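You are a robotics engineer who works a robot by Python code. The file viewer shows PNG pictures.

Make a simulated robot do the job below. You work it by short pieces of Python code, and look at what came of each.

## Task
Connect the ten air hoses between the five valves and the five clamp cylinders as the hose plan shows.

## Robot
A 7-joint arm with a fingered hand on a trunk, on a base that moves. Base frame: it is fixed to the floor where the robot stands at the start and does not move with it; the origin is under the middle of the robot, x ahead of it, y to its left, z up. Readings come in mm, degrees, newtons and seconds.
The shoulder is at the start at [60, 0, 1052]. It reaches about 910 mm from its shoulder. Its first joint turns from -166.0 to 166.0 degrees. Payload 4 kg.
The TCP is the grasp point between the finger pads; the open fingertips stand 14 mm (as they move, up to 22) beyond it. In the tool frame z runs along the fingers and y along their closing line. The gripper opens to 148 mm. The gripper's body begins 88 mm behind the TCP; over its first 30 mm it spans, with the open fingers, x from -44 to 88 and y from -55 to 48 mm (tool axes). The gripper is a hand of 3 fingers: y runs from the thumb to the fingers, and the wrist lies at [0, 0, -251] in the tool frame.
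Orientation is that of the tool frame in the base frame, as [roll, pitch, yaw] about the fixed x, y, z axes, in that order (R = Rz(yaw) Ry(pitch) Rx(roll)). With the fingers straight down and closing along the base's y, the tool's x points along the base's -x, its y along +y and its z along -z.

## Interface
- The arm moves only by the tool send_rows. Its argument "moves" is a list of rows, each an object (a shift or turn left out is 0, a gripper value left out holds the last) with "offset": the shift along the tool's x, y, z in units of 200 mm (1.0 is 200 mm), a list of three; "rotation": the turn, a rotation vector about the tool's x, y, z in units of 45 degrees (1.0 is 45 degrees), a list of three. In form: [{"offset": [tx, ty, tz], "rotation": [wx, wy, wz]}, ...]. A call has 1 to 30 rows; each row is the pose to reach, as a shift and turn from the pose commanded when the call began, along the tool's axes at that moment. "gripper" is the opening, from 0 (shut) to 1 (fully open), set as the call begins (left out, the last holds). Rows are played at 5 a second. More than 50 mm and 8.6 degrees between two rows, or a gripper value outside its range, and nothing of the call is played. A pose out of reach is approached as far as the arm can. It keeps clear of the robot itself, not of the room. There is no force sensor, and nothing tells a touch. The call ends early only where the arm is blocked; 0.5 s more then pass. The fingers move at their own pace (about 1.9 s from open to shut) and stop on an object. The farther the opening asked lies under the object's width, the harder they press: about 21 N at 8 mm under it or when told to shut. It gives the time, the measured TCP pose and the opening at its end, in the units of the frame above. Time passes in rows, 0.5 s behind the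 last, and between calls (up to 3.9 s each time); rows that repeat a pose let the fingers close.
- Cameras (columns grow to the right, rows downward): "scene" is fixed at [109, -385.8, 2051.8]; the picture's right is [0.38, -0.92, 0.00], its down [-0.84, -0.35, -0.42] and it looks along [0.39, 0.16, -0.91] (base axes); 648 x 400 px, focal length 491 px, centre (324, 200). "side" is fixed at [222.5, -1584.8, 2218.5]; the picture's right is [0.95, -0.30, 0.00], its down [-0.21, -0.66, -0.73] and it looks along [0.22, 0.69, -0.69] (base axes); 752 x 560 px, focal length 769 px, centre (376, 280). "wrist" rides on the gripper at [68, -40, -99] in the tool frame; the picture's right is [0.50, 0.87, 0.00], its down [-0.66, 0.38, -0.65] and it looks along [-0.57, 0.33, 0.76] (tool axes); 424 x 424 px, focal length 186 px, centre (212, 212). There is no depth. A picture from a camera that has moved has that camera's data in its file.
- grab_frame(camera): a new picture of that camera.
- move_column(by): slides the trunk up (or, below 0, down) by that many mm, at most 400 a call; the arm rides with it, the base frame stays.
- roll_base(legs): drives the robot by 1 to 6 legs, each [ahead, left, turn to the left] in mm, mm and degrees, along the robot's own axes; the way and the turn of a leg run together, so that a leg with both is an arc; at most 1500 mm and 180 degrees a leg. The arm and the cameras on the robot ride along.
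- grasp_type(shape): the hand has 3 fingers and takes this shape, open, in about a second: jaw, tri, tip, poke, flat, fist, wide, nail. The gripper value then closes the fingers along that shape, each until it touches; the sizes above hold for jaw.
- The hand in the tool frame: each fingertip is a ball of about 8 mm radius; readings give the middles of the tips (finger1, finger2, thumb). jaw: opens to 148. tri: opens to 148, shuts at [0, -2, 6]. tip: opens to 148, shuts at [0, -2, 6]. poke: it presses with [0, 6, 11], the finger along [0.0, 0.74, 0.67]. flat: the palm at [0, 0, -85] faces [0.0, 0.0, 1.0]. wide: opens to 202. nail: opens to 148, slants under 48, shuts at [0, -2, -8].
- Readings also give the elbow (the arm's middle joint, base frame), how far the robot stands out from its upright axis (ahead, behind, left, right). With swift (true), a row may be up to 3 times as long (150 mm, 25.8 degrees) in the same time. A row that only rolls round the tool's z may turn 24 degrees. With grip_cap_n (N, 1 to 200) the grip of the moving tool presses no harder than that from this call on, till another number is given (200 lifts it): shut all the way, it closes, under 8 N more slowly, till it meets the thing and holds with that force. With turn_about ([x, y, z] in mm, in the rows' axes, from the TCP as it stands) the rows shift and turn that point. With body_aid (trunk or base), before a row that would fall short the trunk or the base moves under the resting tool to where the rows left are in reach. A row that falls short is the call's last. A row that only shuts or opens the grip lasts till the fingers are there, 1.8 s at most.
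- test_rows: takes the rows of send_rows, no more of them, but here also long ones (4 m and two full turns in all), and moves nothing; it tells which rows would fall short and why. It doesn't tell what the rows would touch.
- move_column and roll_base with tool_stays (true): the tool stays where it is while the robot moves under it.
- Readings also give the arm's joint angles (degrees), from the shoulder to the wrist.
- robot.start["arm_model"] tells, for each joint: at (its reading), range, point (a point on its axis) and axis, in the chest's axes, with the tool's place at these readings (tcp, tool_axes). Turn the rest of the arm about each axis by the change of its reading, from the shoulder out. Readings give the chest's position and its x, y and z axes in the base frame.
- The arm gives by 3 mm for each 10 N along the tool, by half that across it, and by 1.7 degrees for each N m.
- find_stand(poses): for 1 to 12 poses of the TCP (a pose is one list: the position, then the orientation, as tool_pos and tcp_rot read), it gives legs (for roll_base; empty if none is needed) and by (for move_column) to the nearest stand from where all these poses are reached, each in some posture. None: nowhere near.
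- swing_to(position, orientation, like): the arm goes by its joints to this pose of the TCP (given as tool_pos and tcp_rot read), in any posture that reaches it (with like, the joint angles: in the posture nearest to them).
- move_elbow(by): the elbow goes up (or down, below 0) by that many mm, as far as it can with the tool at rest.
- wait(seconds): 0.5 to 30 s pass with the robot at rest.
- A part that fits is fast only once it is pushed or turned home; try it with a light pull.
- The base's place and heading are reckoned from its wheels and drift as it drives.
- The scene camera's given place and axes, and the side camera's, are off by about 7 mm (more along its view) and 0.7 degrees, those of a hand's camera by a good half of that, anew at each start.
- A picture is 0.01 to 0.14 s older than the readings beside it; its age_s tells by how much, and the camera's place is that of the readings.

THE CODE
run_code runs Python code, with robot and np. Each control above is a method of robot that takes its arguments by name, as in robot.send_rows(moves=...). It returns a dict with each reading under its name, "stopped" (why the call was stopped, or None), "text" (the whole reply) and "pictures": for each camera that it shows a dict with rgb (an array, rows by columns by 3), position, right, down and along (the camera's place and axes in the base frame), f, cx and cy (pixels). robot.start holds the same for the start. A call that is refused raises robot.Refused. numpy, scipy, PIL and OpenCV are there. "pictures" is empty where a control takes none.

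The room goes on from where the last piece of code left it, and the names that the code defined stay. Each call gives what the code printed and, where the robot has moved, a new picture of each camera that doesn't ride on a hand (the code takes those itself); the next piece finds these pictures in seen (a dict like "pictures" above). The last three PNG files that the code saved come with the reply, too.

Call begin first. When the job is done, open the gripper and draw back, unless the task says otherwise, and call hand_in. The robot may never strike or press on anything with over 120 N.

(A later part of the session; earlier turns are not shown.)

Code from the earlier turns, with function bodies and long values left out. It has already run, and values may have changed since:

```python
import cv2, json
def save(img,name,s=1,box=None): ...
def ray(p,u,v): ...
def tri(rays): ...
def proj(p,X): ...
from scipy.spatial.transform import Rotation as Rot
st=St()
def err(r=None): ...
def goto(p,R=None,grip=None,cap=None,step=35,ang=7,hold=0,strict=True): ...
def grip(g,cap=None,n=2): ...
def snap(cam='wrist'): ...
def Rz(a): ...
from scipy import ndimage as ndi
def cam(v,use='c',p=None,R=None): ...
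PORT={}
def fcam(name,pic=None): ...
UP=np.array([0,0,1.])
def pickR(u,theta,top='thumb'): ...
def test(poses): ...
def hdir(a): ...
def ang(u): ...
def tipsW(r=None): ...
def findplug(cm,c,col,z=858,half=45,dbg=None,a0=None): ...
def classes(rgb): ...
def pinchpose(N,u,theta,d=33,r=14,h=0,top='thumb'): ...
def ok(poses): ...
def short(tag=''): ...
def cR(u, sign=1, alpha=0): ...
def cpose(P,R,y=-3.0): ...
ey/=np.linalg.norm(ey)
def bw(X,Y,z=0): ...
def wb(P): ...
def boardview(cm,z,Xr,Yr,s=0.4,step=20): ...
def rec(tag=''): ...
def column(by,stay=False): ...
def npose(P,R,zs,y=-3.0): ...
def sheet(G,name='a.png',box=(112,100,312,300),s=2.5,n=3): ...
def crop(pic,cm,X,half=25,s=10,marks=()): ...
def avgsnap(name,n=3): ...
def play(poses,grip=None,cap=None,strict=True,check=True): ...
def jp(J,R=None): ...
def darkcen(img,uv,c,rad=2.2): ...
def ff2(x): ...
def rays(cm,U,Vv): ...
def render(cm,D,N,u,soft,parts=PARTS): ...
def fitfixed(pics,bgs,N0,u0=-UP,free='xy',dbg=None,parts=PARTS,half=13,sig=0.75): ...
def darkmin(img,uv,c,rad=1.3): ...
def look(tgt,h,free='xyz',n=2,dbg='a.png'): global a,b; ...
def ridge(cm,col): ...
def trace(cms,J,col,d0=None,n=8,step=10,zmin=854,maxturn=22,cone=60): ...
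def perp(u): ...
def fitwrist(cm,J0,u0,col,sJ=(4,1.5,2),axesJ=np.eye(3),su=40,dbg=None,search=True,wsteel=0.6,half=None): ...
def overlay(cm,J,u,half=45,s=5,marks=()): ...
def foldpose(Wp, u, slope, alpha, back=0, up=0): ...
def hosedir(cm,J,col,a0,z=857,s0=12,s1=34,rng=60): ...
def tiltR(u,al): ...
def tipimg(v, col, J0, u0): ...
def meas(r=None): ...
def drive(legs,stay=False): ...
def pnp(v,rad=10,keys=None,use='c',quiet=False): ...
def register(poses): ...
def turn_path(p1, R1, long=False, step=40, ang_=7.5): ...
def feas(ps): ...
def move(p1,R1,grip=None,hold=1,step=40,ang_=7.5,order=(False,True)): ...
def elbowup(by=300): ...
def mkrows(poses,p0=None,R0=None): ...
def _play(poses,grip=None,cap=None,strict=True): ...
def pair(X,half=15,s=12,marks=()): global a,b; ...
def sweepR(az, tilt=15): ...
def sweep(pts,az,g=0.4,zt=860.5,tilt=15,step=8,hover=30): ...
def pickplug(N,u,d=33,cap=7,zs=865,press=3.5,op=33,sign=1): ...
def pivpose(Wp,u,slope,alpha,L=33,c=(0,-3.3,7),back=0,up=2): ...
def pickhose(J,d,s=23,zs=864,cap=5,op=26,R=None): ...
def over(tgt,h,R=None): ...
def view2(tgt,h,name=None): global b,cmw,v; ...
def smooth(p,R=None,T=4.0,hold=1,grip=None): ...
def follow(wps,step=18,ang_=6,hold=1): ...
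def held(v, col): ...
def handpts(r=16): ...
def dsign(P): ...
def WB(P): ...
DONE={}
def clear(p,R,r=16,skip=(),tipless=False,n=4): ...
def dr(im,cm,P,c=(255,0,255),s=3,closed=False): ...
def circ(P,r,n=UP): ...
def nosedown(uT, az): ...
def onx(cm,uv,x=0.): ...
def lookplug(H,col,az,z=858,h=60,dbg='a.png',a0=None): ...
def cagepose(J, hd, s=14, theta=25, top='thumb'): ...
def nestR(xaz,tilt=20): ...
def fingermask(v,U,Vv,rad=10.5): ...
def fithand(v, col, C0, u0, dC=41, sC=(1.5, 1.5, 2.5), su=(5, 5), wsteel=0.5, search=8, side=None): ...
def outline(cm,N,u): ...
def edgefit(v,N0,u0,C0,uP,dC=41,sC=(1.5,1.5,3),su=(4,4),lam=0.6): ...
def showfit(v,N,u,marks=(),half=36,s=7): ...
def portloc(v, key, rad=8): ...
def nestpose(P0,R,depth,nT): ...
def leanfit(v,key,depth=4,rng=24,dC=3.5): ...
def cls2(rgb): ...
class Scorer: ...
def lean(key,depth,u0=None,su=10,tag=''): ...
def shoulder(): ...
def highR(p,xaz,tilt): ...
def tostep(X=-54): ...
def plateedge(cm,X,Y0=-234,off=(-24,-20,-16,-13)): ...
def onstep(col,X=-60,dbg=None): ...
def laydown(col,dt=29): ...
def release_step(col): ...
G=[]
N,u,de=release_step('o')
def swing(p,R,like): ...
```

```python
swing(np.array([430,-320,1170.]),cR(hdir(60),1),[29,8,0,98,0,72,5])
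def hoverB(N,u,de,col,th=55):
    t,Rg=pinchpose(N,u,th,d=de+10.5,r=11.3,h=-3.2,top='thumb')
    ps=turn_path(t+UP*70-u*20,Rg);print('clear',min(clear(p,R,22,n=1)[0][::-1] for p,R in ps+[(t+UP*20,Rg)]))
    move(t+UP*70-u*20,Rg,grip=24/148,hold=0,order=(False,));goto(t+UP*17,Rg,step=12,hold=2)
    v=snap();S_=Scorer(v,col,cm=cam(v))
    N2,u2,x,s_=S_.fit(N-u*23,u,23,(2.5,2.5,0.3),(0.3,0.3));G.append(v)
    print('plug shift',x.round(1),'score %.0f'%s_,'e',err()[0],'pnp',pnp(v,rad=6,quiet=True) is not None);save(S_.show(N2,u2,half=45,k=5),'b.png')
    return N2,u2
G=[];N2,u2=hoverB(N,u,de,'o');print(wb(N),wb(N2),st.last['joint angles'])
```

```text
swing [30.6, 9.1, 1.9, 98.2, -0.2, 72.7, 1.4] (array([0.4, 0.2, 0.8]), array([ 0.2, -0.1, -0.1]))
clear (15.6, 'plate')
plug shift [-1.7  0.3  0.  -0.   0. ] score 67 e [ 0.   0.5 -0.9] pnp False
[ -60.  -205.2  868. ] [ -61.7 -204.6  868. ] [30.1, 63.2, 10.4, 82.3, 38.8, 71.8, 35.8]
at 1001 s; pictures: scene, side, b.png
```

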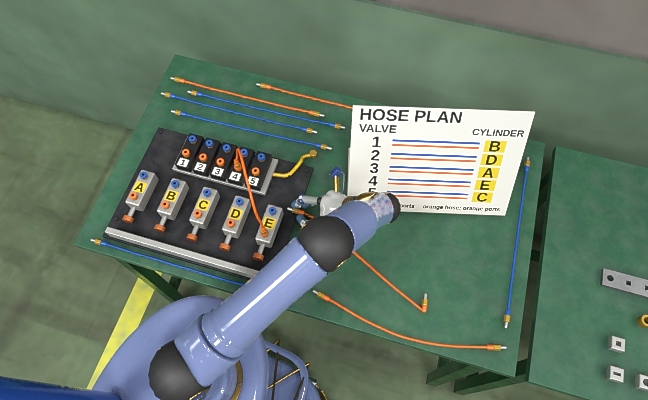

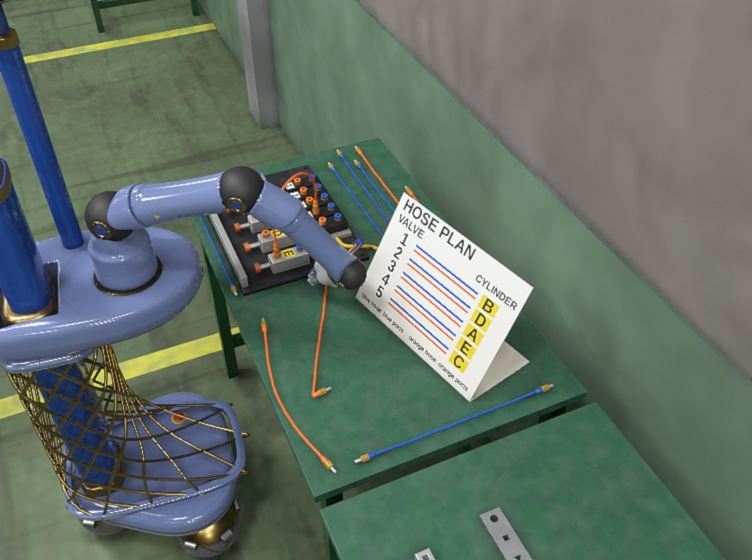

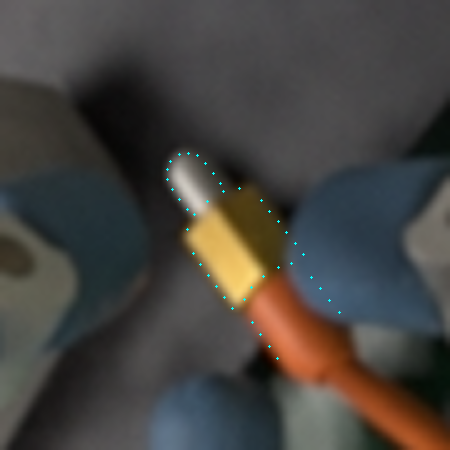

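```python
def closeB(N,u,de,col,th=55,cap=8):
    t,Rg=pinchpose(N,u,th,d=de+10.5,r=11.3,h=-3.6,top='thumb')
    goto(t+UP*7,Rg,step=5,hold=0);goto(t,Rg,step=2.5,hold=2);rec('down')
    grip(0,cap=cap,n=6);rec('shut');print(WB(tipsW()).round(1).tolist())
    goto(st.p+UP*8-u*2,Rg,step=2,hold=0);goto(st.p+UP*40,Rg,step=8,hold=2);rec('up')
    return Rg.T@u
def inhand(v,col,u0=None,C0=(0,0,4.5),dC=40,su=(4,7),sC=(1.0,1.5,3.5)):
    u0=np.array([0,-np.sin(np.radians(32)),np.cos(np.radians(32))]) if u0 is None else u0
    ax=np.array([[1,0,0],np.cross(u0,[1,0,0.]),u0]).T
    S_=Scorer(v,col);N,u,x,s_=S_.fit(C0,u0,dC,sC,su,axes=ax);print('inhand tip',N,'u',u.round(2).tolist(),'x',x,'score %.0f'%s_);return N,u,S_.show(N,u,half=40,k=5)
G=[];uT=closeB(N2,u2,de,'o');sheet(G,box=(132,110,292,270),s=2.8,n=3)
tipT,uT,im=inhand(G[-1],'o');save(im,'b.png')
```

```text
down gap 24.2 tips [[16.4, 9.2, 6.9], [-16.7, 10.1, 6.3], [0.1, -20.1, 5.8]] e [ 0.  -0.   0.8] tipz [861.8 861.4 886.4]
shut gap 11.9 tips [[10.4, 6.0, 4.7], [-9.7, 5.1, 4.8], [0.6, -13.0, 4.6]] e [0.  0.2 1.1] tipz [866.  866.7 881.6]
[[-51.5, -246.9, 866.0], [-71.6, -246.1, 866.7], [-61.3, -235.9, 881.6]]
up gap 10.9 tips [[10.4, 6.0, 4.7], [-9.7, 5.1, 4.8], [-0.4, -11.4, 4.1]] e [0.7 1.1 1.6] tipz [914.5 915.2 929.1]
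inhand tip [  0.1 -13.8  42.9] u [-0.02, -0.4, 0.92] x [ 1.1  2.6  0.3 -1.5  8.6] score 36
at 1008 s; pictures: scene, side, a.png, b.png
```

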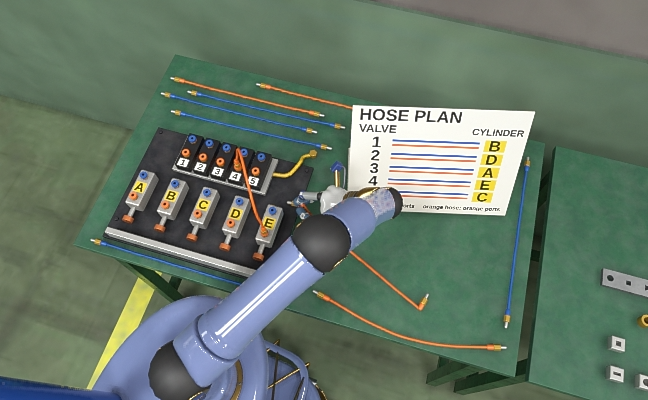

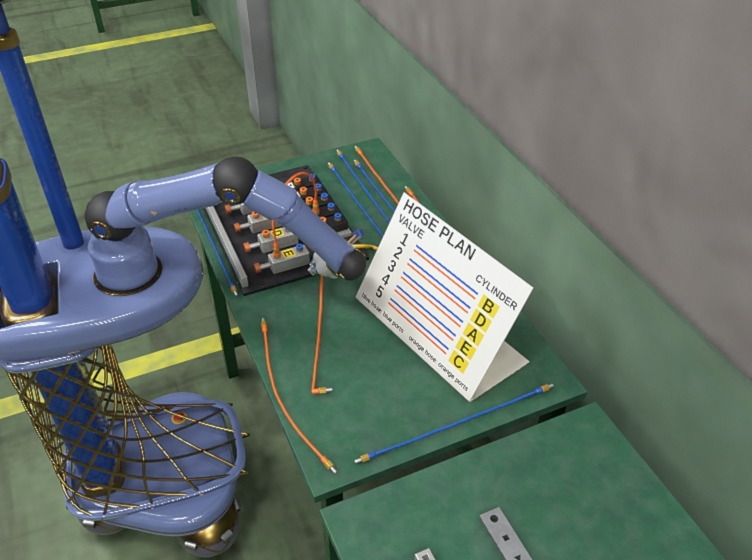

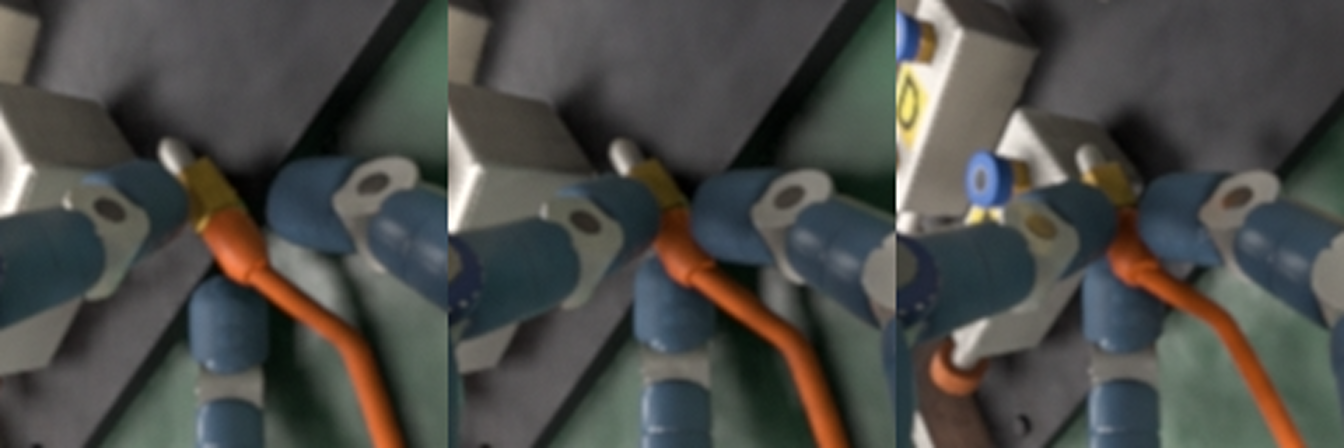

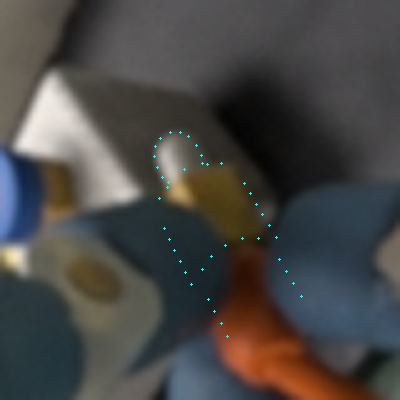

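```python
G=[];Rh=pickR(ey,55)
follow([(np.array([500,-230,1080.]),Rh),(np.array([470,-330,1220.]),Rh)],step=16,hold=0)
smooth(np.array([450,-330,1375.]),Rh,T=2.5,hold=2);rec('high');print(st.last['joint angles'])
tipT,uT,im=inhand(G[-1],'o',u0=uT,C0=tipT-uT*40);save(im,'b.png')
```

```text
STOP/SHORT None [ 0.8  2.2 -2.4] [-0.4 -0.1 -0.1] ['out of reach, approached as far as the arm can: row 23 (row 23: joint 6 at its end (1 is at the shoulder); short by 4.0 mm and 0.0 degrees)']
Traceback (most recent call last):
  File "code132", line 2, in <module>
    follow([(np.array([500,-230,1080.]),Rh),(np.array([470,-330,1220.]),Rh)],step=16,hold=0)
    ~~~~~~^^^^^^^^^^^^^^^^^^^^^^^^^^^^^^^^^^^^^^^^^^^^^^^^^^^^^^^^^^^^^^^^^^^^^^^^^^^^^^^^^^
  File "code71", line 5, in follow
    return play(ps+ps[-1:]*hold)
  File "code34", line 9, in play
    return _play(poses,grip,cap,strict)
  File "code51", line 28, in _play
    if strict: raise Short()
               ^^^^^^^^^^^^^
Short
at 1013 s; pictures: scene, side
```

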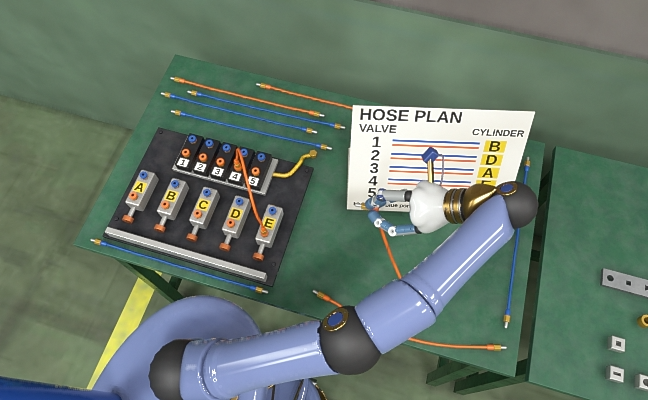

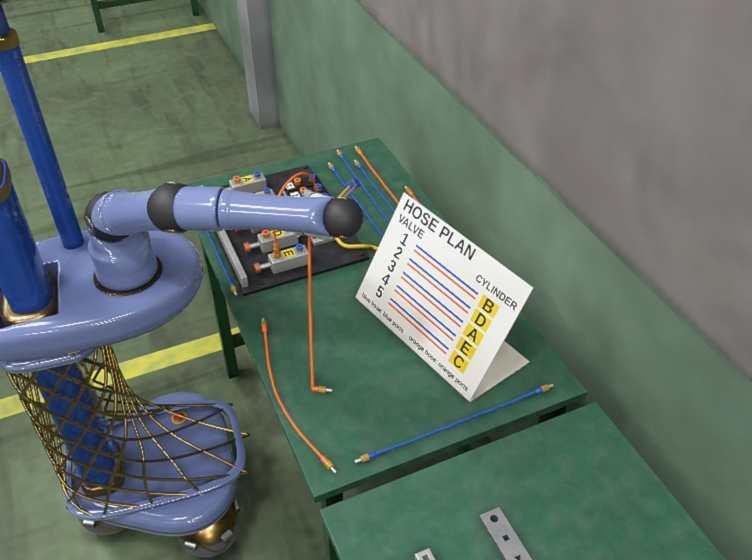

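```python
G=[];print(st.last['joint angles'])
Rh=pickR(hdir(35),50)
smooth(np.array([490,-340,1230.]),Rh,T=2.5,hold=0);print(st.last['joint angles'])
smooth(np.array([500,-330,1370.]),Rh,T=2.5,hold=2);rec('high');print(st.last['joint angles'])
tipT,uT,im=inhand(G[-1],'o',u0=uT,C0=tipT-uT*40);save(im,'b.png')
```

```text
[67.5, 55.0, 59.2, 53.0, 6.0, 115.0, 71.4]
[100.4, 20.7, 61.0, 99.8, 35.2, 62.8, 87.6]
high gap 11.0 tips [[10.9, 4.4, 4.7], [-10.1, 3.9, 5.1], [0.5, -10.8, 4.4]] e [-0.1  0.3 -0.6] tipz [1362.9 1363.2 1374.9]
[96.2, 17.7, 62.2, 76.9, 32.4, 79.2, 105.8]
inhand tip [-0.9 -9.4 45.5] u [-0.04, -0.29, 0.96] x [-0.3  0.4  0.9 -1.   6.8] score 24
at 1020 s; pictures: scene, side, b.png
```

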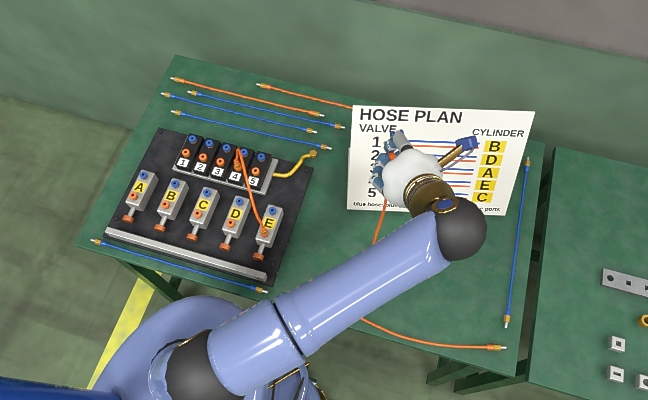

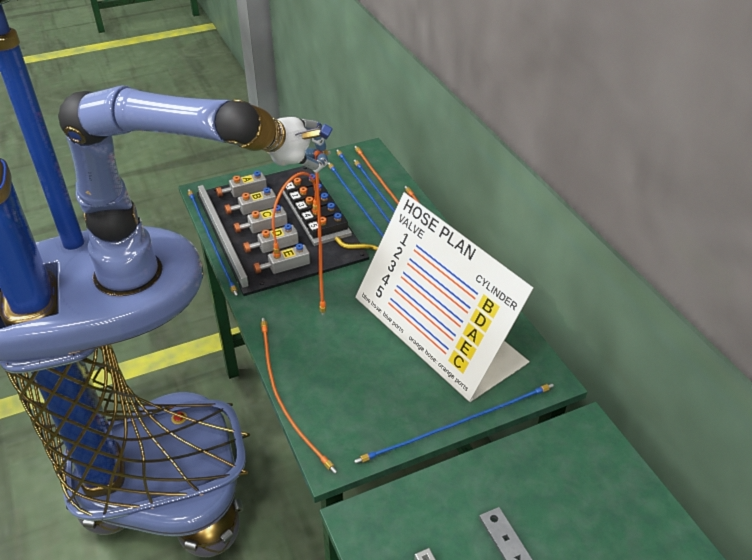

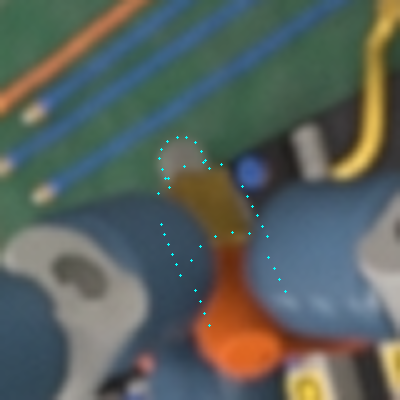

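```python
G=[]
drive([[-185,110,0]])
print(st.p,shoulder())
def plugR(uT,az):
    # plug axis uT straight down, thumb side (tool -y) towards azimuth az
    w=np.array([0,-1.,0]);w=w-uT*(w@uT);w/=np.linalg.norm(w);A=np.array([uT,w,np.cross(uT,w)]).T;h=hdir(az)
    return np.array([-UP,h,np.cross(-UP,h)]).T@A.T
Ri=plugR(uT,70)
smooth(bw(-385,-150,1340),pickR(hdir(40),45),T=3,hold=0);print(st.last['joint angles'])
smooth(bw(-385,-110,1080),Ri,T=4,hold=3);rec('front');print(st.last['joint angles'])
tipT,uT,im=inhand(G[-1],'o',u0=uT,C0=tipT-uT*40);save(im,'b.png')
```

```text
base [-173.5, -15.7, -0.1]
[ 312.7 -223.  1371. ] [-113.3  -15.1 1156.6]
[99.5, -26.7, 36.3, 109.6, 59.8, 102.8, 80.4]
front gap 11.0 tips [[10.9, 4.4, 4.7], [-10.1, 3.9, 5.1], [0.5, -10.8, 4.4]] e [ 0.5 -1.   0. ] tipz [1077.2 1075.8 1072.7]
[98.0, -50.5, 78.8, 124.7, 35.7, 68.2, 72.4]
inhand tip [-2.3 -6.8 47.2] u [-0.05, -0.21, 0.98] x [-0.9 -0.3  1.1 -0.7  4.7] score 24
at 1038 s; pictures: scene, side, b.png
```

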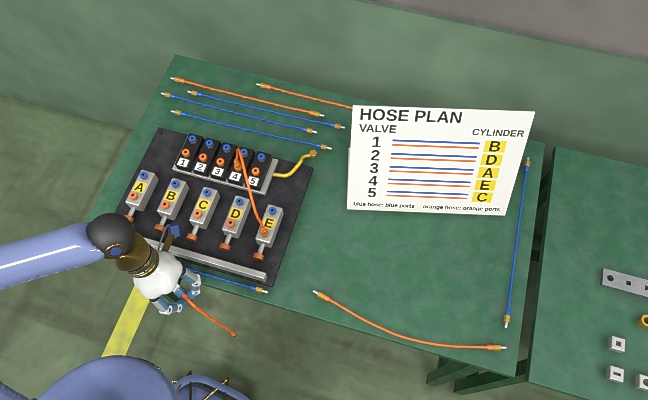

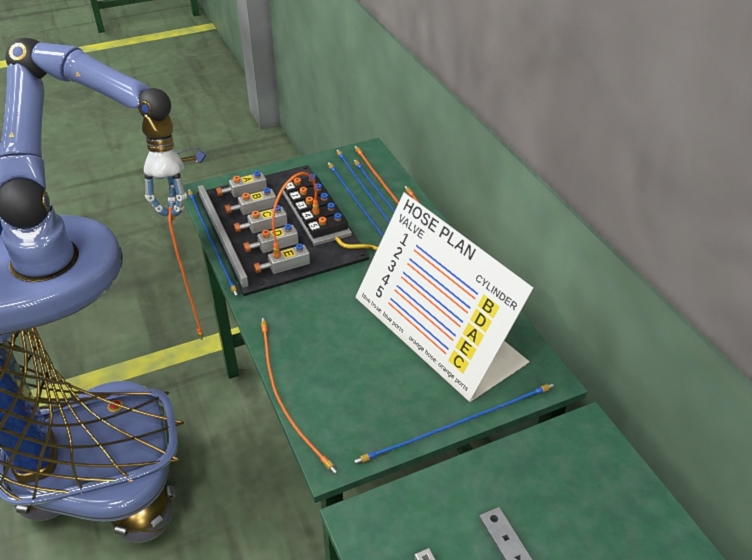

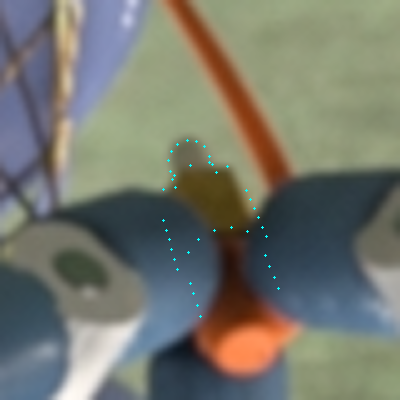

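```python
class Scorer2(Scorer):
    def rear(s,N,u):
        cm=s.cm;nz=lambda a:a/np.linalg.norm(a,axis=-1,keepdims=True)
        w=nz(N-u*41-cm['position']);n=nz(np.cross(u,w));a=nz(u-w*(u*w).sum(-1,keepdims=True));T=np.radians(np.arange(-80,81,20))
        e=-a[:,None]*np.cos(T)[None,:,None]+n[:,None]*np.sin(T)[None,:,None];C=(N-u*41.3)[:,None]
        ext=np.maximum(5.7,((u[:,None]*-e).sum(-1))*5.2+3.3)[...,None]
        return proj(cm,C+e*(ext-1.1)),proj(cm,C+e*(ext+1.1)),proj(cm,C+e*ext)
    def __call__(s,N,u,sg=1.2,tip=True):
        N=np.atleast_2d(N);u=np.atleast_2d(u);i,o,_=s.rear(N,u)
        return Scorer.__call__(s,N,u,sg,tip)+1.6*(s.samp(s.K,i)[...,1]-s.samp(s.K,o)[...,1]).sum(1)
    def show(s,N,u,half=36,k=7):
        im=Scorer.show(s,N,u,half,k);c=np.clip(np.round(proj(s.cm,N-u*16)).astype(int),half,424-half)
        for a_ in (s.rear(N[None],u[None])[2][0]-c+half+.5)*k: cv2.circle(im,(int(a_[0]),int(a_[1])),1,(255,255,0),-1)
        return im
def inhand(v,col,u0=None,C0=None,dC=40,su=(4,7),sC=(0.8,1.2,3.5)):
    u0=np.array([0,-np.sin(np.radians(28)),np.cos(np.radians(28))]) if u0 is None else u0
    tp=v['tips'];C0=np.array([(tp[0,0]+tp[1,0])/2,(tp[0,1]+tp[1,1])/2-3.5,5.0])
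    ax=np.array([[1,0,0],np.cross(u0,[1,0,0.]),u0]).T
    S_=Scorer2(v,col);N,u,x,s_=S_.fit(C0,u0,dC,sC,su,axes=ax,lam=1.0);print('inhand tip',N,'u',u.round(2).tolist(),'x',x,'score %.0f'%s_);return N,u,S_.show(N,u,half=44,k=5)
ims=[];tipT,uT,im=inhand(G[-1],'o',u0=uT);ims.append(im)
Ri=plugR(uT,70);key='Do';pi=PORT[key]+UP*30-Ri@tipT;print(clear(pi,Ri,12),clear(pi-UP*45,Ri,12))
smooth(bw(-290,-100,1050),Ri,T=2,hold=0);smooth(pi,Ri,T=2.5,hold=2);rec('over');print(st.last['joint angles']);v=G[-1]
tipT,uT,im=inhand(v,'o',u0=uT);ims.append(im);print(pnp(v,rad=14))
save(np.hstack(ims),'a.png');save(v['rgb'],'b.png',2)
```

```text
inhand tip [ 0.5 -8.  42.4] u [0.01, -0.21, 0.98] x [-0.2 -0.5 -1.6  3.3 -0.4] score 33
[('pDo', 55.8), ('cylD', 70.0), ('pDb', 72.2), ('plugEo', 72.8)] [('pDo', 10.9), ('cylD', 25.0), ('rodD', 37.6), ('pDb', 43.8)]
over gap 11.0 tips [[10.9, 4.4, 4.7], [-10.1, 3.9, 5.1], [0.5, -10.8, 4.4]] e [ 0.4 -0.9 -1. ] tipz [984.8 984.4 981.9]
[136.6, -67.3, 108.3, 74.8, 50.4, 79.0, 87.1]
inhand tip [ 0.4 -9.9 41.8] u [0.0, -0.26, 0.97] x [-0.2 -0.6 -1.8  0.  -2.5] score 34
pnp n 4 d [-2.01, -0.84, -0.4, 0.12, -0.07, -0.25] rms 0.0645
(array([422.7,  16.2, 989.1]), array([[ 0.9, -0.3, -0.1],
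       [-0.3, -0.9, -0.2],
       [-0. ,  0.2, -1. ]]), 4)
at 1047 s; pictures: scene, side, a.png, b.png
```

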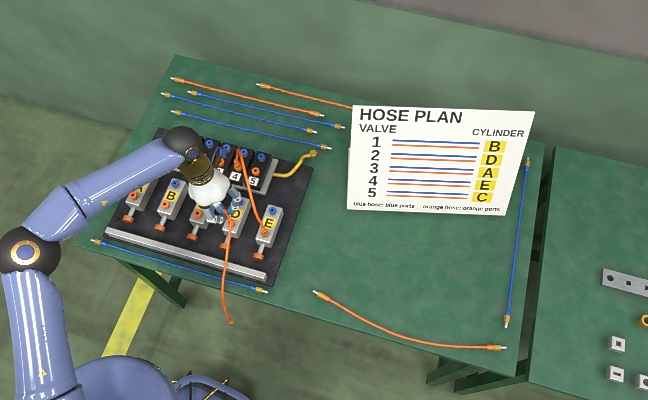

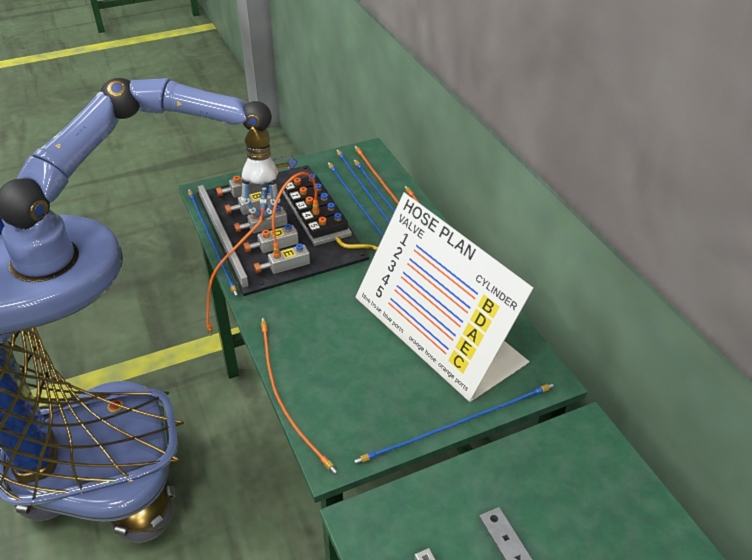

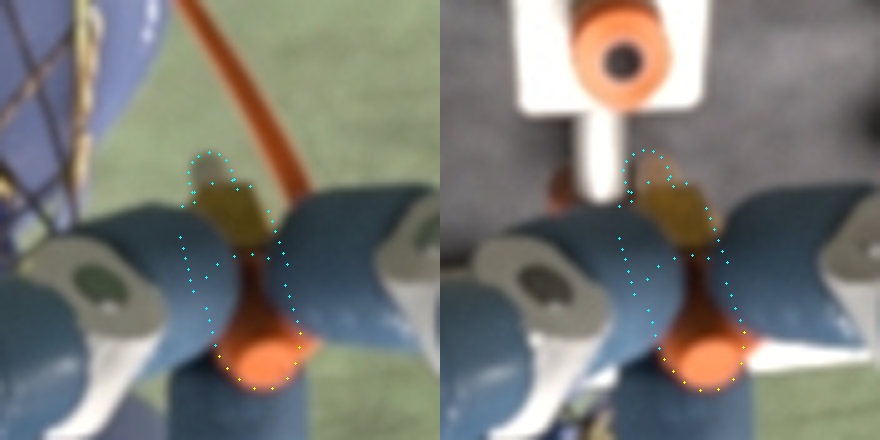

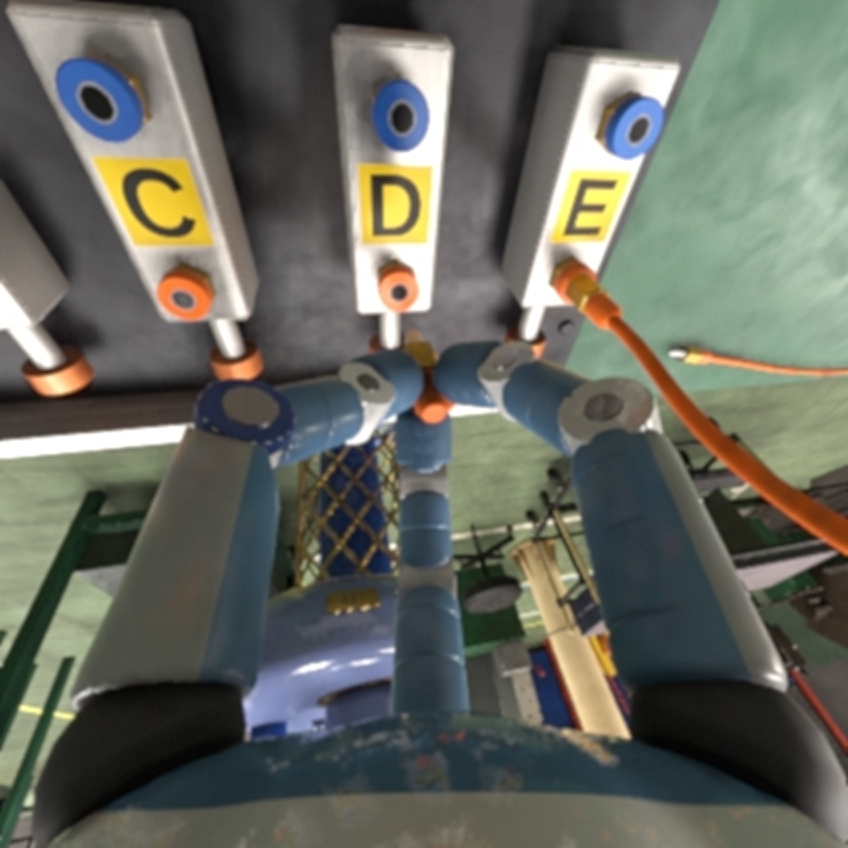

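```python
def aim(key,tipT,uT,Ri,P0=None):
    ims=[]
    if P0 is None: P0,n_=portloc(G[-1],key,rad=12)
    goto(P0+UP*12-Ri@tipT,Ri,step=5,hold=0);goto(P0+UP*3-Ri@tipT,Ri,step=2.5,hold=2);rec('+3');v=G[-1]
    P1,n_=portloc(v,key,rad=6);S_=Scorer2(v,key[1]);ims.append(S_.show(tipT,uT,half=40,k=4))
    if P1 is not None: print('port',P1-PORT[key],n_);P0=P1
    st.Pc=P0
    if np.linalg.norm((st.p+Ri@tipT-P0)[:2])>0.5: goto(P0+UP*3-Ri@tipT,Ri,step=1.5,hold=1)
    for h in(-2,-6):
        goto(P0+UP*h-Ri@tipT,Ri,step=1.5,hold=1);rec(str(h));ims.append(Scorer2(G[-1],key[1]).show(tipT,uT,half=40,k=4))
    return P0,ims
tipT=np.array([0.7,-7.6,42.4]);uT=np.array([0.01,-0.2,0.98]);uT/=np.linalg.norm(uT);Ri=plugR(uT,70)
P0,ims=aim('Do',tipT,uT,Ri);save(np.hstack(ims),'a.png',1.3)
```

```text
+3 gap 11.0 tips [[10.9, 4.4, 4.7], [-10.1, 3.9, 5.1], [0.5, -10.8, 4.4]] e [ 1.  -0.9 -1.1] tipz [957.8 957.6 955.2]
port [ 2.1  1.  -0.1] 4
-2 gap 11.0 tips [[10.9, 4.4, 4.7], [-10.1, 3.9, 5.1], [0.5, -10.8, 4.4]] e [ 2.2 -1.6  2.4] tipz [955.8 955.6 953.2]
-6 gap 11.0 tips [[10.9, 4.4, 4.7], [-10.1, 3.9, 5.1], [0.5, -10.8, 4.4]] e [ 0.8 -1.   0.8] tipz [950.2 950.  947.6]
at 1056 s; pictures: scene, side, a.png
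```

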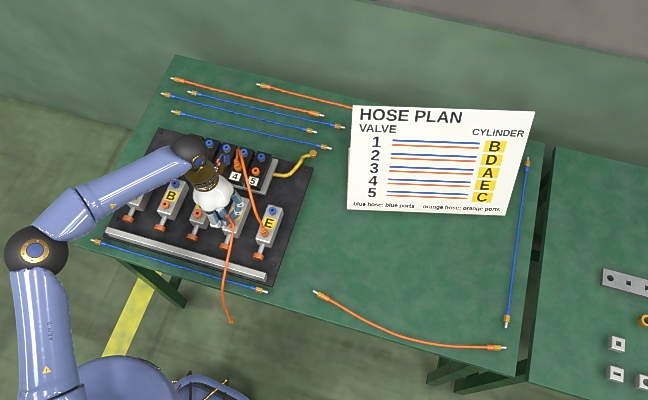

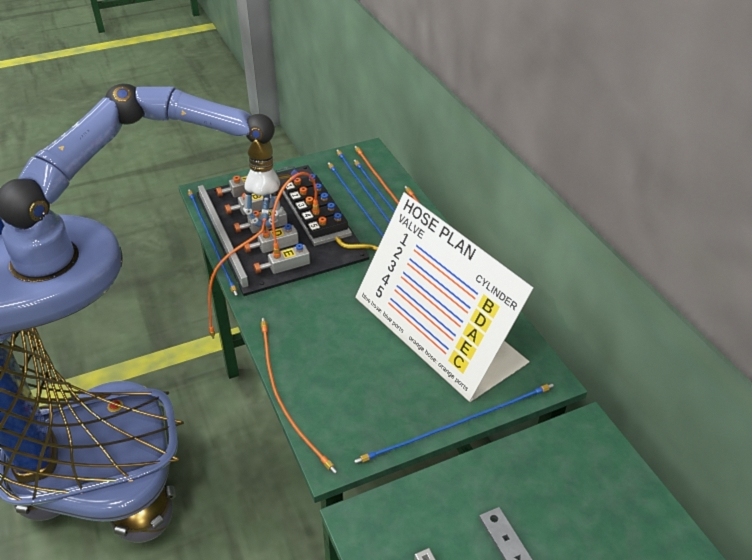

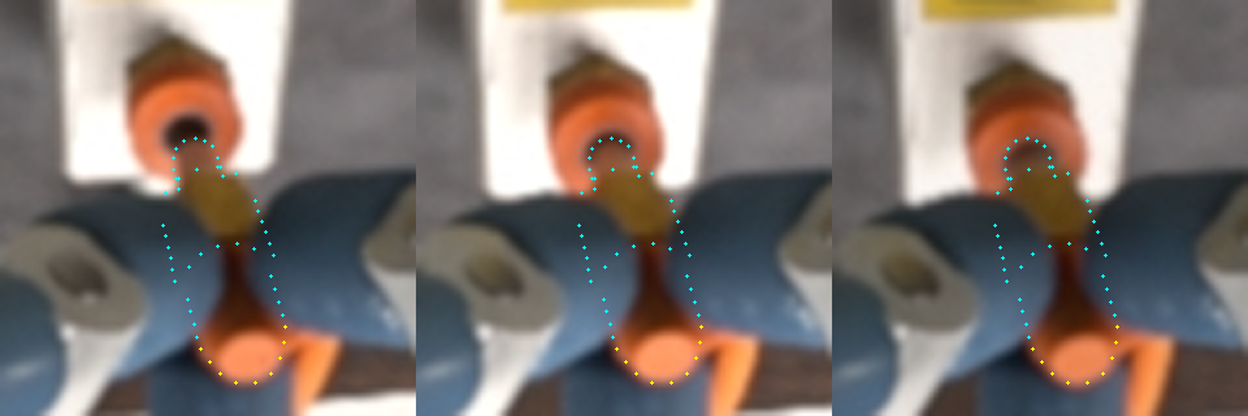

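```python
def push(key,tipT,uT,Ri,P0,hs=(-10,-14,-17,-20,-22),cap=12):
    ims=[];grip(0,cap=cap,n=1)
    for h in hs:
        goto(P0+UP*h-Ri@tipT,Ri,step=1.5,hold=1);rec(str(h));ims.append(Scorer2(G[-1],key[1]).show(tipT,uT,half=40,k=3.2 and 3))
        if err()[0][2]>8: print('high force');break
    return ims
def tug(key,tipT,uT,Ri,P0,hs=(-15,-11.5)):
    ims=[]
    for h in hs:
        goto(P0+UP*h-Ri@tipT,Ri,step=1.5,hold=1);rec(str(h));ims.append(Scorer2(G[-1],key[1]).show(tipT,uT,half=40,k=3))
    return ims
ims=push('Do',tipT,uT,Ri,P0);save(np.hstack(ims),'a.png',1.2)
```

```text
-10 gap 10.6 tips [[10.9, 4.4, 4.7], [-10.1, 3.9, 5.1], [-0.1, -9.6, 3.7]] e [0.4 1.  1.1] tipz [946.5 946.3 944.9]
-14 gap 10.7 tips [[10.9, 4.4, 4.7], [-10.1, 3.9, 5.1], [-0.1, -9.6, 3.7]] e [0.8 0.1 3.5] tipz [944.9 944.7 943.3]
-17 gap 10.9 tips [[10.9, 4.4, 4.7], [-10.1, 3.9, 5.1], [-0.1, -9.6, 3.7]] e [ 0.5 -2.5  4.5] tipz [942.9 942.7 941.2]
-20 gap 10.9 tips [[10.9, 4.4, 4.7], [-10.1, 3.9, 5.1], [-0.1, -9.6, 3.7]] e [ 1.  -1.4  4.5] tipz [940.  939.7 938.2]
-22 gap 10.9 tips [[10.9, 4.4, 4.7], [-10.1, 3.9, 5.1], [-0.1, -9.6, 3.7]] e [ 0.9 -1.3  6. ] tipz [939.5 939.2 937.7]
at 1061 s; pictures: scene, side, a.png
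```

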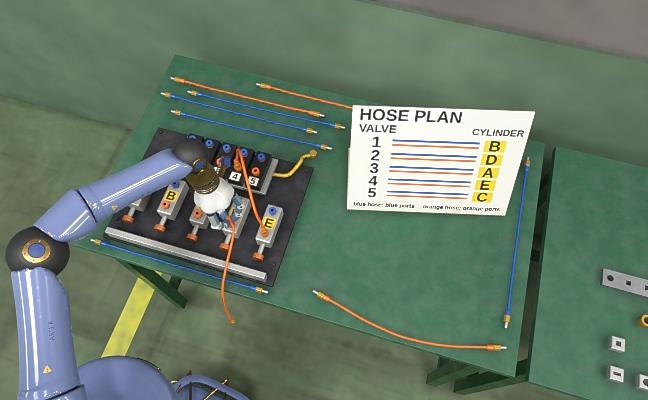

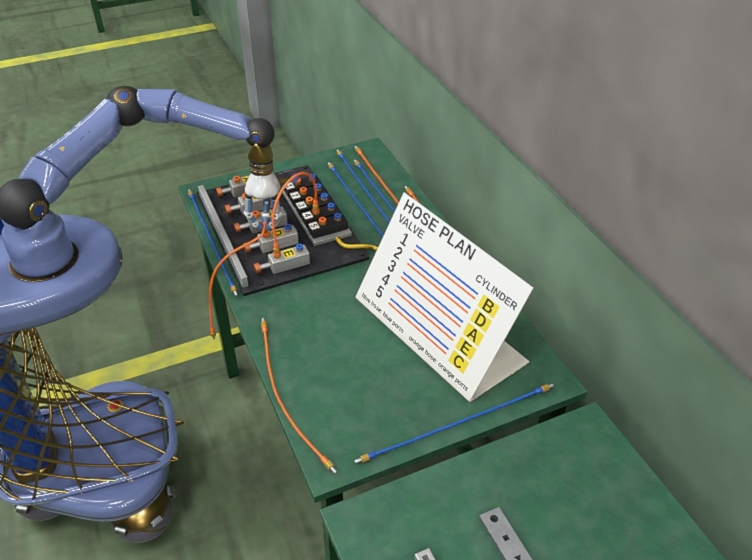

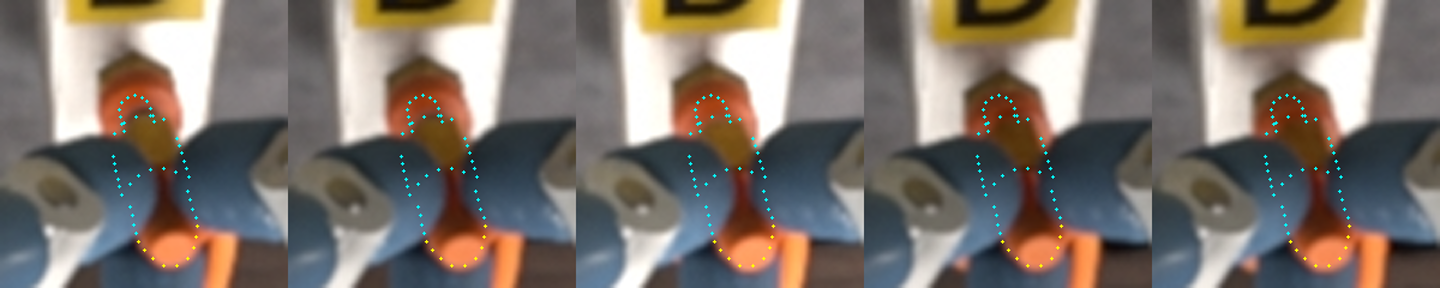

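```python
ims=tug('Do',tipT,uT,Ri,P0,hs=(-15,-12))
def seated(key,v=None):
    v=v or snap();Pc,n_=portloc(v,key)
    if Pc is None: Pc=st.Pc
    Rc=v['cR'];Pt=Rc.T@(Pc-v['cp']);gT=Rc.T@(-UP);S_=Scorer(v,key[1])
    N,u,x,s_=S_.fit(Pt+gT*(13-3.5),gT,3.5,(.5,.5,3),(1.5,1.5),tip=False,axes=Rc.T);dp=-(Rc@(N-Pt))[2]
    print('seated depth %.1f score %.0f'%(dp,s_),n_);return dp,S_.show(N,u,half=48,k=3)
def letgo(key,Ri,P0,tipT):
    goto(P0-UP*15-Ri@tipT,Ri,step=2,hold=0);grip(0.17,n=4)
    goto(st.p-Ri[:,2]*22-Ri[:,1]*3,Ri,step=6,hold=2);dp,im=seated(key);DONE[key]=1
    goto(st.p-Ri[:,2]*60-Ri[:,1]*10,Ri,step=15,hold=0);return im
ims.append(letgo('Do',Ri,P0,tipT));save(np.hstack([cv2.resize(i,(288,288)) for i in ims]),'a.png',1.4)
```

```text
-15 gap 10.5 tips [[10.9, 4.4, 4.7], [-10.1, 3.9, 5.1], [-0.1, -9.6, 3.7]] e [ 0.6 -0.2 -0.5] tipz [939.9 939.7 938.3]
-12 gap 10.1 tips [[10.9, 4.4, 4.7], [-10.1, 3.9, 5.1], [-0.3, -10.3, 5.6]] e [ 0.9 -0.9 -2.7] tipz [940.7 940.5 937.1]
seated depth 14.1 score 43 3
at 1071 s; pictures: scene, side, a.png
```

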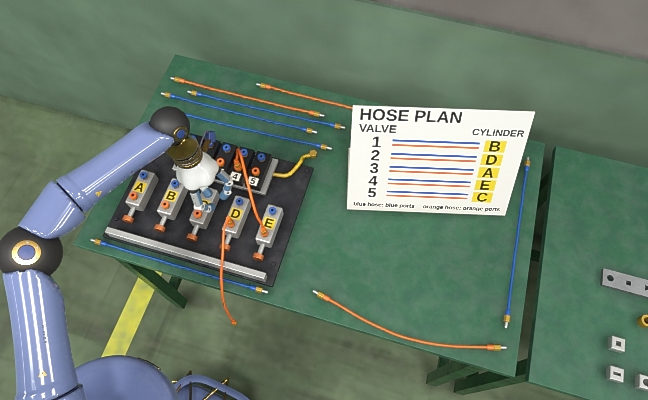

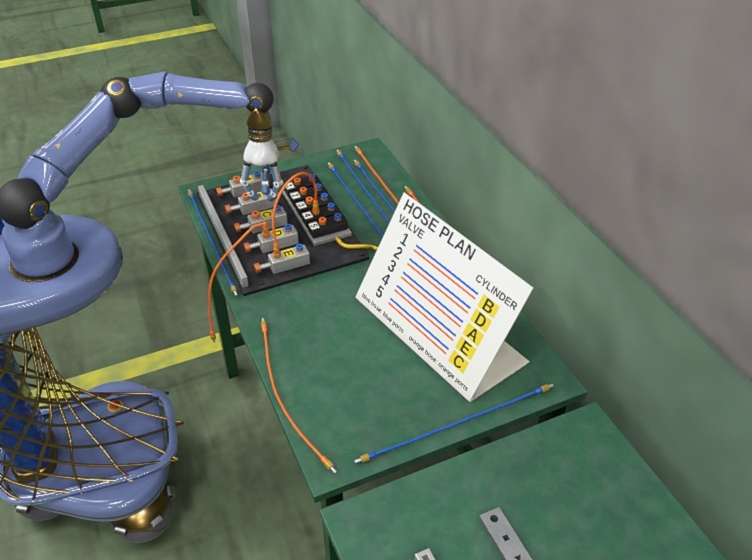

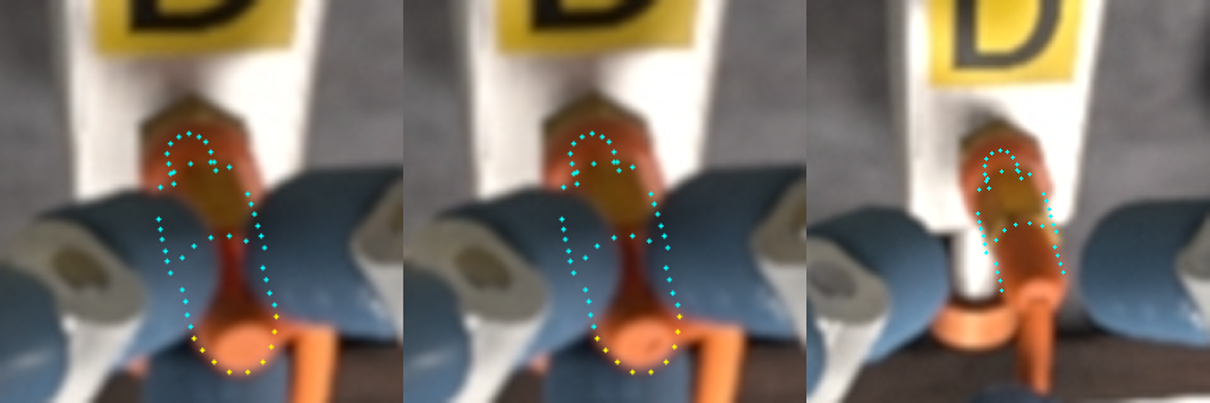

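```python
goto(np.array([380,60,1180.]),cR(hdir(0),1));print(st.last['joint angles'])
swing(np.array([330,60,1180.]),cR(hdir(0),1),[-10,10,0,98,0,72,80])
sc=snap('scene');sd=snap('side');cs=fcam('scene',sc);cd=fcam('side',sd)
save(np.hstack([cv2.resize(sc['rgb'][292:352,204:264],None,fx=8,fy=8,interpolation=cv2.INTER_CUBIC),cv2.resize(sd['rgb'][300:360,182:242],None,fx=8,fy=8,interpolation=cv2.INTER_CUBIC)]),'a.png')
```

```text
[129.9, -44.4, 102.7, 74.4, 43.1, 92.6, 69.9]
swing [-14.2, 15.4, -5.3, 87.8, 1.5, 76.6, 98.5] (array([-0.2,  0.3,  1. ]), array([-0.1, -0.2, -0.1]))
at 1077 s; pictures: scene, side, a.png
```

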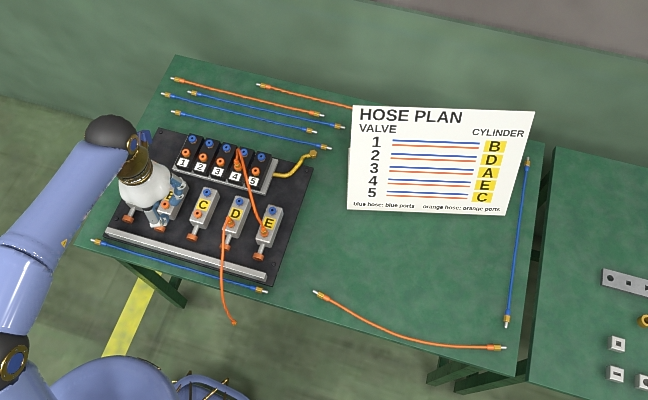

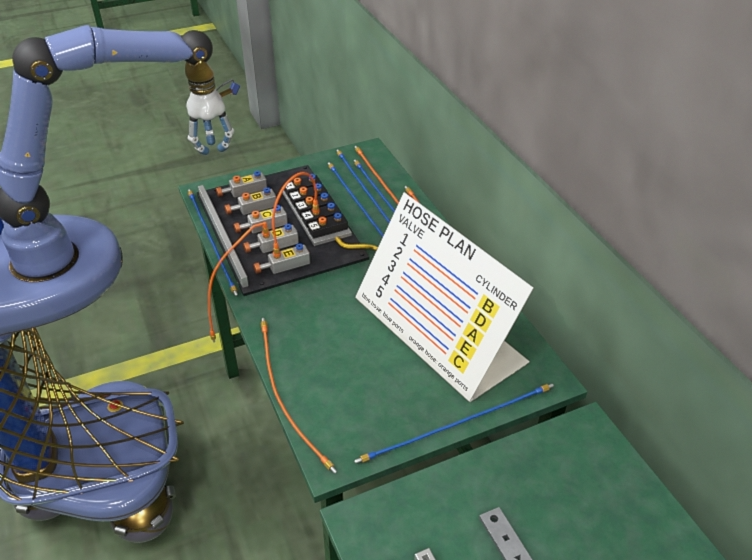

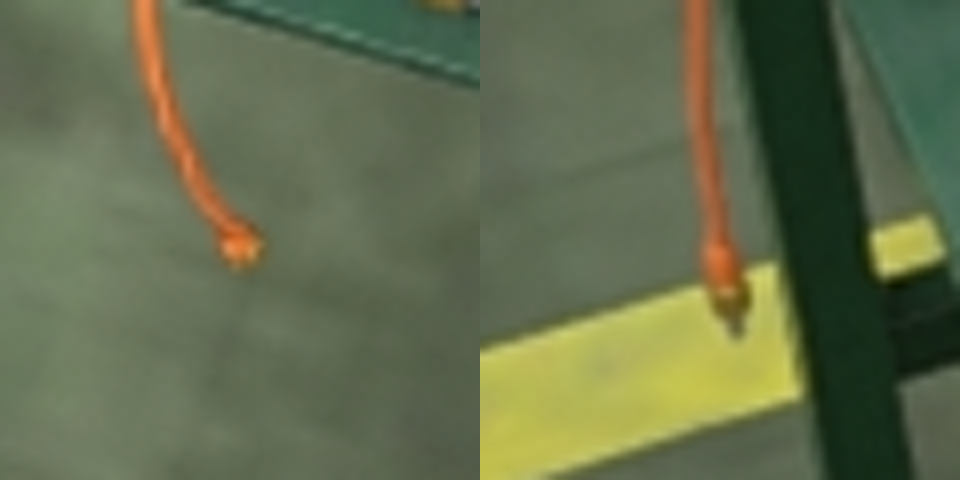

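```python
Ps,res=tri([ray(cs,204+240/8-.5,292+244/8-.5),ray(cd,182+243/8-.5,300+265/8-.5)]);print(Ps,wb(Ps),res)
pts,scs=trace([cs,cd],Ps,'o',d0=UP,n=34,zmin=0,cone=25);print(WB(pts)[::3].round(0).tolist(),scs[::3])
def hangR(az,tilt):
    t=np.radians(tilt);return plugR(np.array([0,-np.sin(t),np.cos(t)]),az)
for az,tl in((186,25),(150,25),(220,25)):
    R=hangR(az,tl);p=Ps-R@np.array([0,0,5.]);print(az,clear(p,R,25),[feas(turn_path(p+hdir(az)*60+UP*200,R,l)+[(p,R)])[1][:90] for l in(False,True)])
```

```text
[234.8 -41.  642.6] [-351.8 -124.5  642.6] [0.4, 0.4]
[[-352.0, -124.0, 643.0], [-351.0, -125.0, 673.0], [-349.0, -123.0, 702.0], [-345.0, -121.0, 732.0], [-341.0, -119.0, 762.0], [-336.0, -119.0, 791.0], [-328.0, -118.0, 820.0], [-316.0, -117.0, 848.0], [-298.0, -112.0, 870.0], [-276.0, -107.0, 890.0], [-252.0, -104.0, 907.0], [-227.0, -99.0, 923.0]] [0.95, 0.94, 0.95, 0.96, 0.96, 0.95, 0.95, 0.91, 0.95, 0.86, 0.98, 0.97]
186 [('bench', 23.6), ('plate', 89.7), ('rail', 96.9), ('rodD', 155.4)] ['would fall short: row 13, 14, 15, 16, 17, 18 (row 13: joint 4 at its end (1 is at the shou', 'would fall short: row 13, 14, 15, 16, 17, 18, 19, 20, 21 (row 13: joint 6, 7 at its end (1']
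150 [('bench', -2.6), ('plate', 81.5), ('rail', 89.0), ('rodD', 143.9)] ['would fall short: row 11, 12, 13 (row 11: joint 4 at its end (1 is at the shoulder); short', 'would fall short: row 12, 13, 14, 15, 16, 17, 18, 19, 20, 21, 22, 23 (row 12: joint 6, 7 a']
220 [('bench', -1.0), ('plate', 83.5), ('rail', 91.0), ('rodE', 146.1)] ['would fall short: row 17, 18, 19, 20 (row 17: joint 4 at its end (1 is at the shoulder); s', 'would fall short: row 13, 14, 15, 16, 17, 18 (row 13: joint 6, 7 at its end (1 is at the s']
at 1077 s; pictures: scene, side
```

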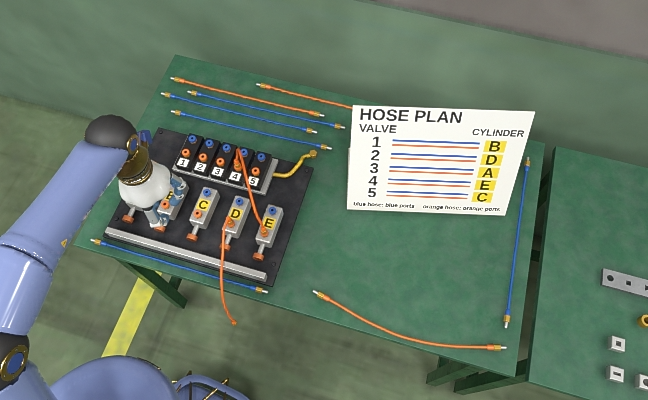

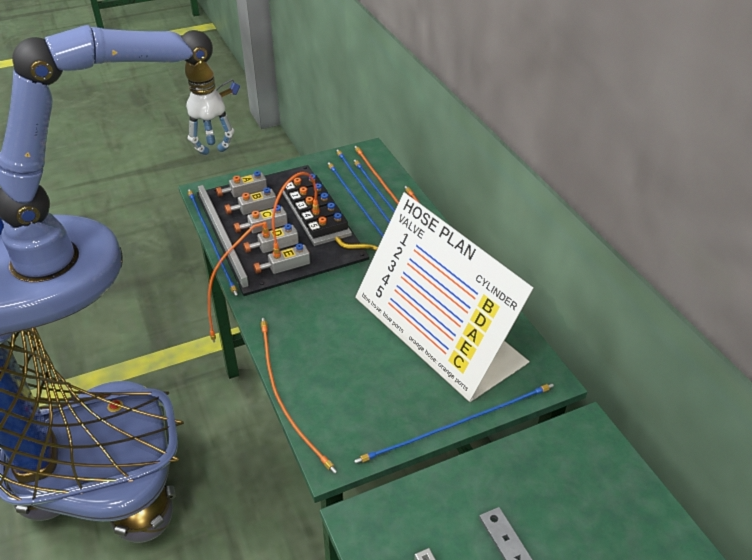

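```python
def reg(v=None,rad=14):
    v=v or snap();o=pnp(v,rad=rad,keys=[k for k in PORT if k not in DONE],quiet=True)
    if o is None or o[2]<3: print('reg: too few ports');return False
    dp=o[0]-v['cp'];dr=Rot.from_matrix(o[1]@v['cR'].T).as_rotvec()
    st.p=st.p+dp;st.R=Rot.from_rotvec(dr*0.7).as_matrix()@st.R
    Q=Rz(0.7*np.degrees(Rot.from_matrix(o[1]@v['tR'].T).as_rotvec()[2]));t=o[0]-Q@v['tp'];t[2]=0
    st.TR=Q@st.TR;st.Tt=Q@st.Tt+t;print('reg n',o[2],dp,np.degrees(dr).round(2).tolist(),'T',ang(st.TR[:,0]).round(2),st.Tt);return True
def basepose():
    x,y,h=st.last['robot x, y, heading'];return st.TR@np.array([x,y,0.])+st.Tt*[1,1,0],h+ang(st.TR[:,0])
def driveto(x,y,h=0.,stay=False):
    b,hh=basepose();d=Rz(-hh)@(np.array([x,y,0.])-b);dh=h-hh
    if abs(dh)<0.6: dh=0
    legs=[[float(d[0]),float(d[1]),0]]+([[0,0,float(dh)]] if dh else [])
    drive(legs,stay)
reg()
driveto(-60,-210)
move(np.array([470,-130,1150.]),cR(hdir(60),1),hold=2);reg()
H=bw(-253,-358,858)
move(np.array([H[0],H[1]-30,1080.]),cR(hdir(100),1))
N,u,J,d,v=lookplug(H,'o',100);print(st.last['joint angles'],wb(N));save(v['rgb'],'b.png',2)
```

```text
reg n 3 [-2.3  0.2  1. ] [-0.02, -0.03, -0.09] T -0.19 [-1.6  0.1  0. ]
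base [-59.3, -211.1, -0.4]
reg: too few ports
N [ 359.4 -235.5  858. ] u 84.7 cost 86 hose 82.3 0.95
[11.3, 29.6, 0.7, 120.4, -0.8, 30.1, -20.2] [-250.4 -332.   858. ]
at 1085 s; pictures: scene, side, a.png, b.png
```

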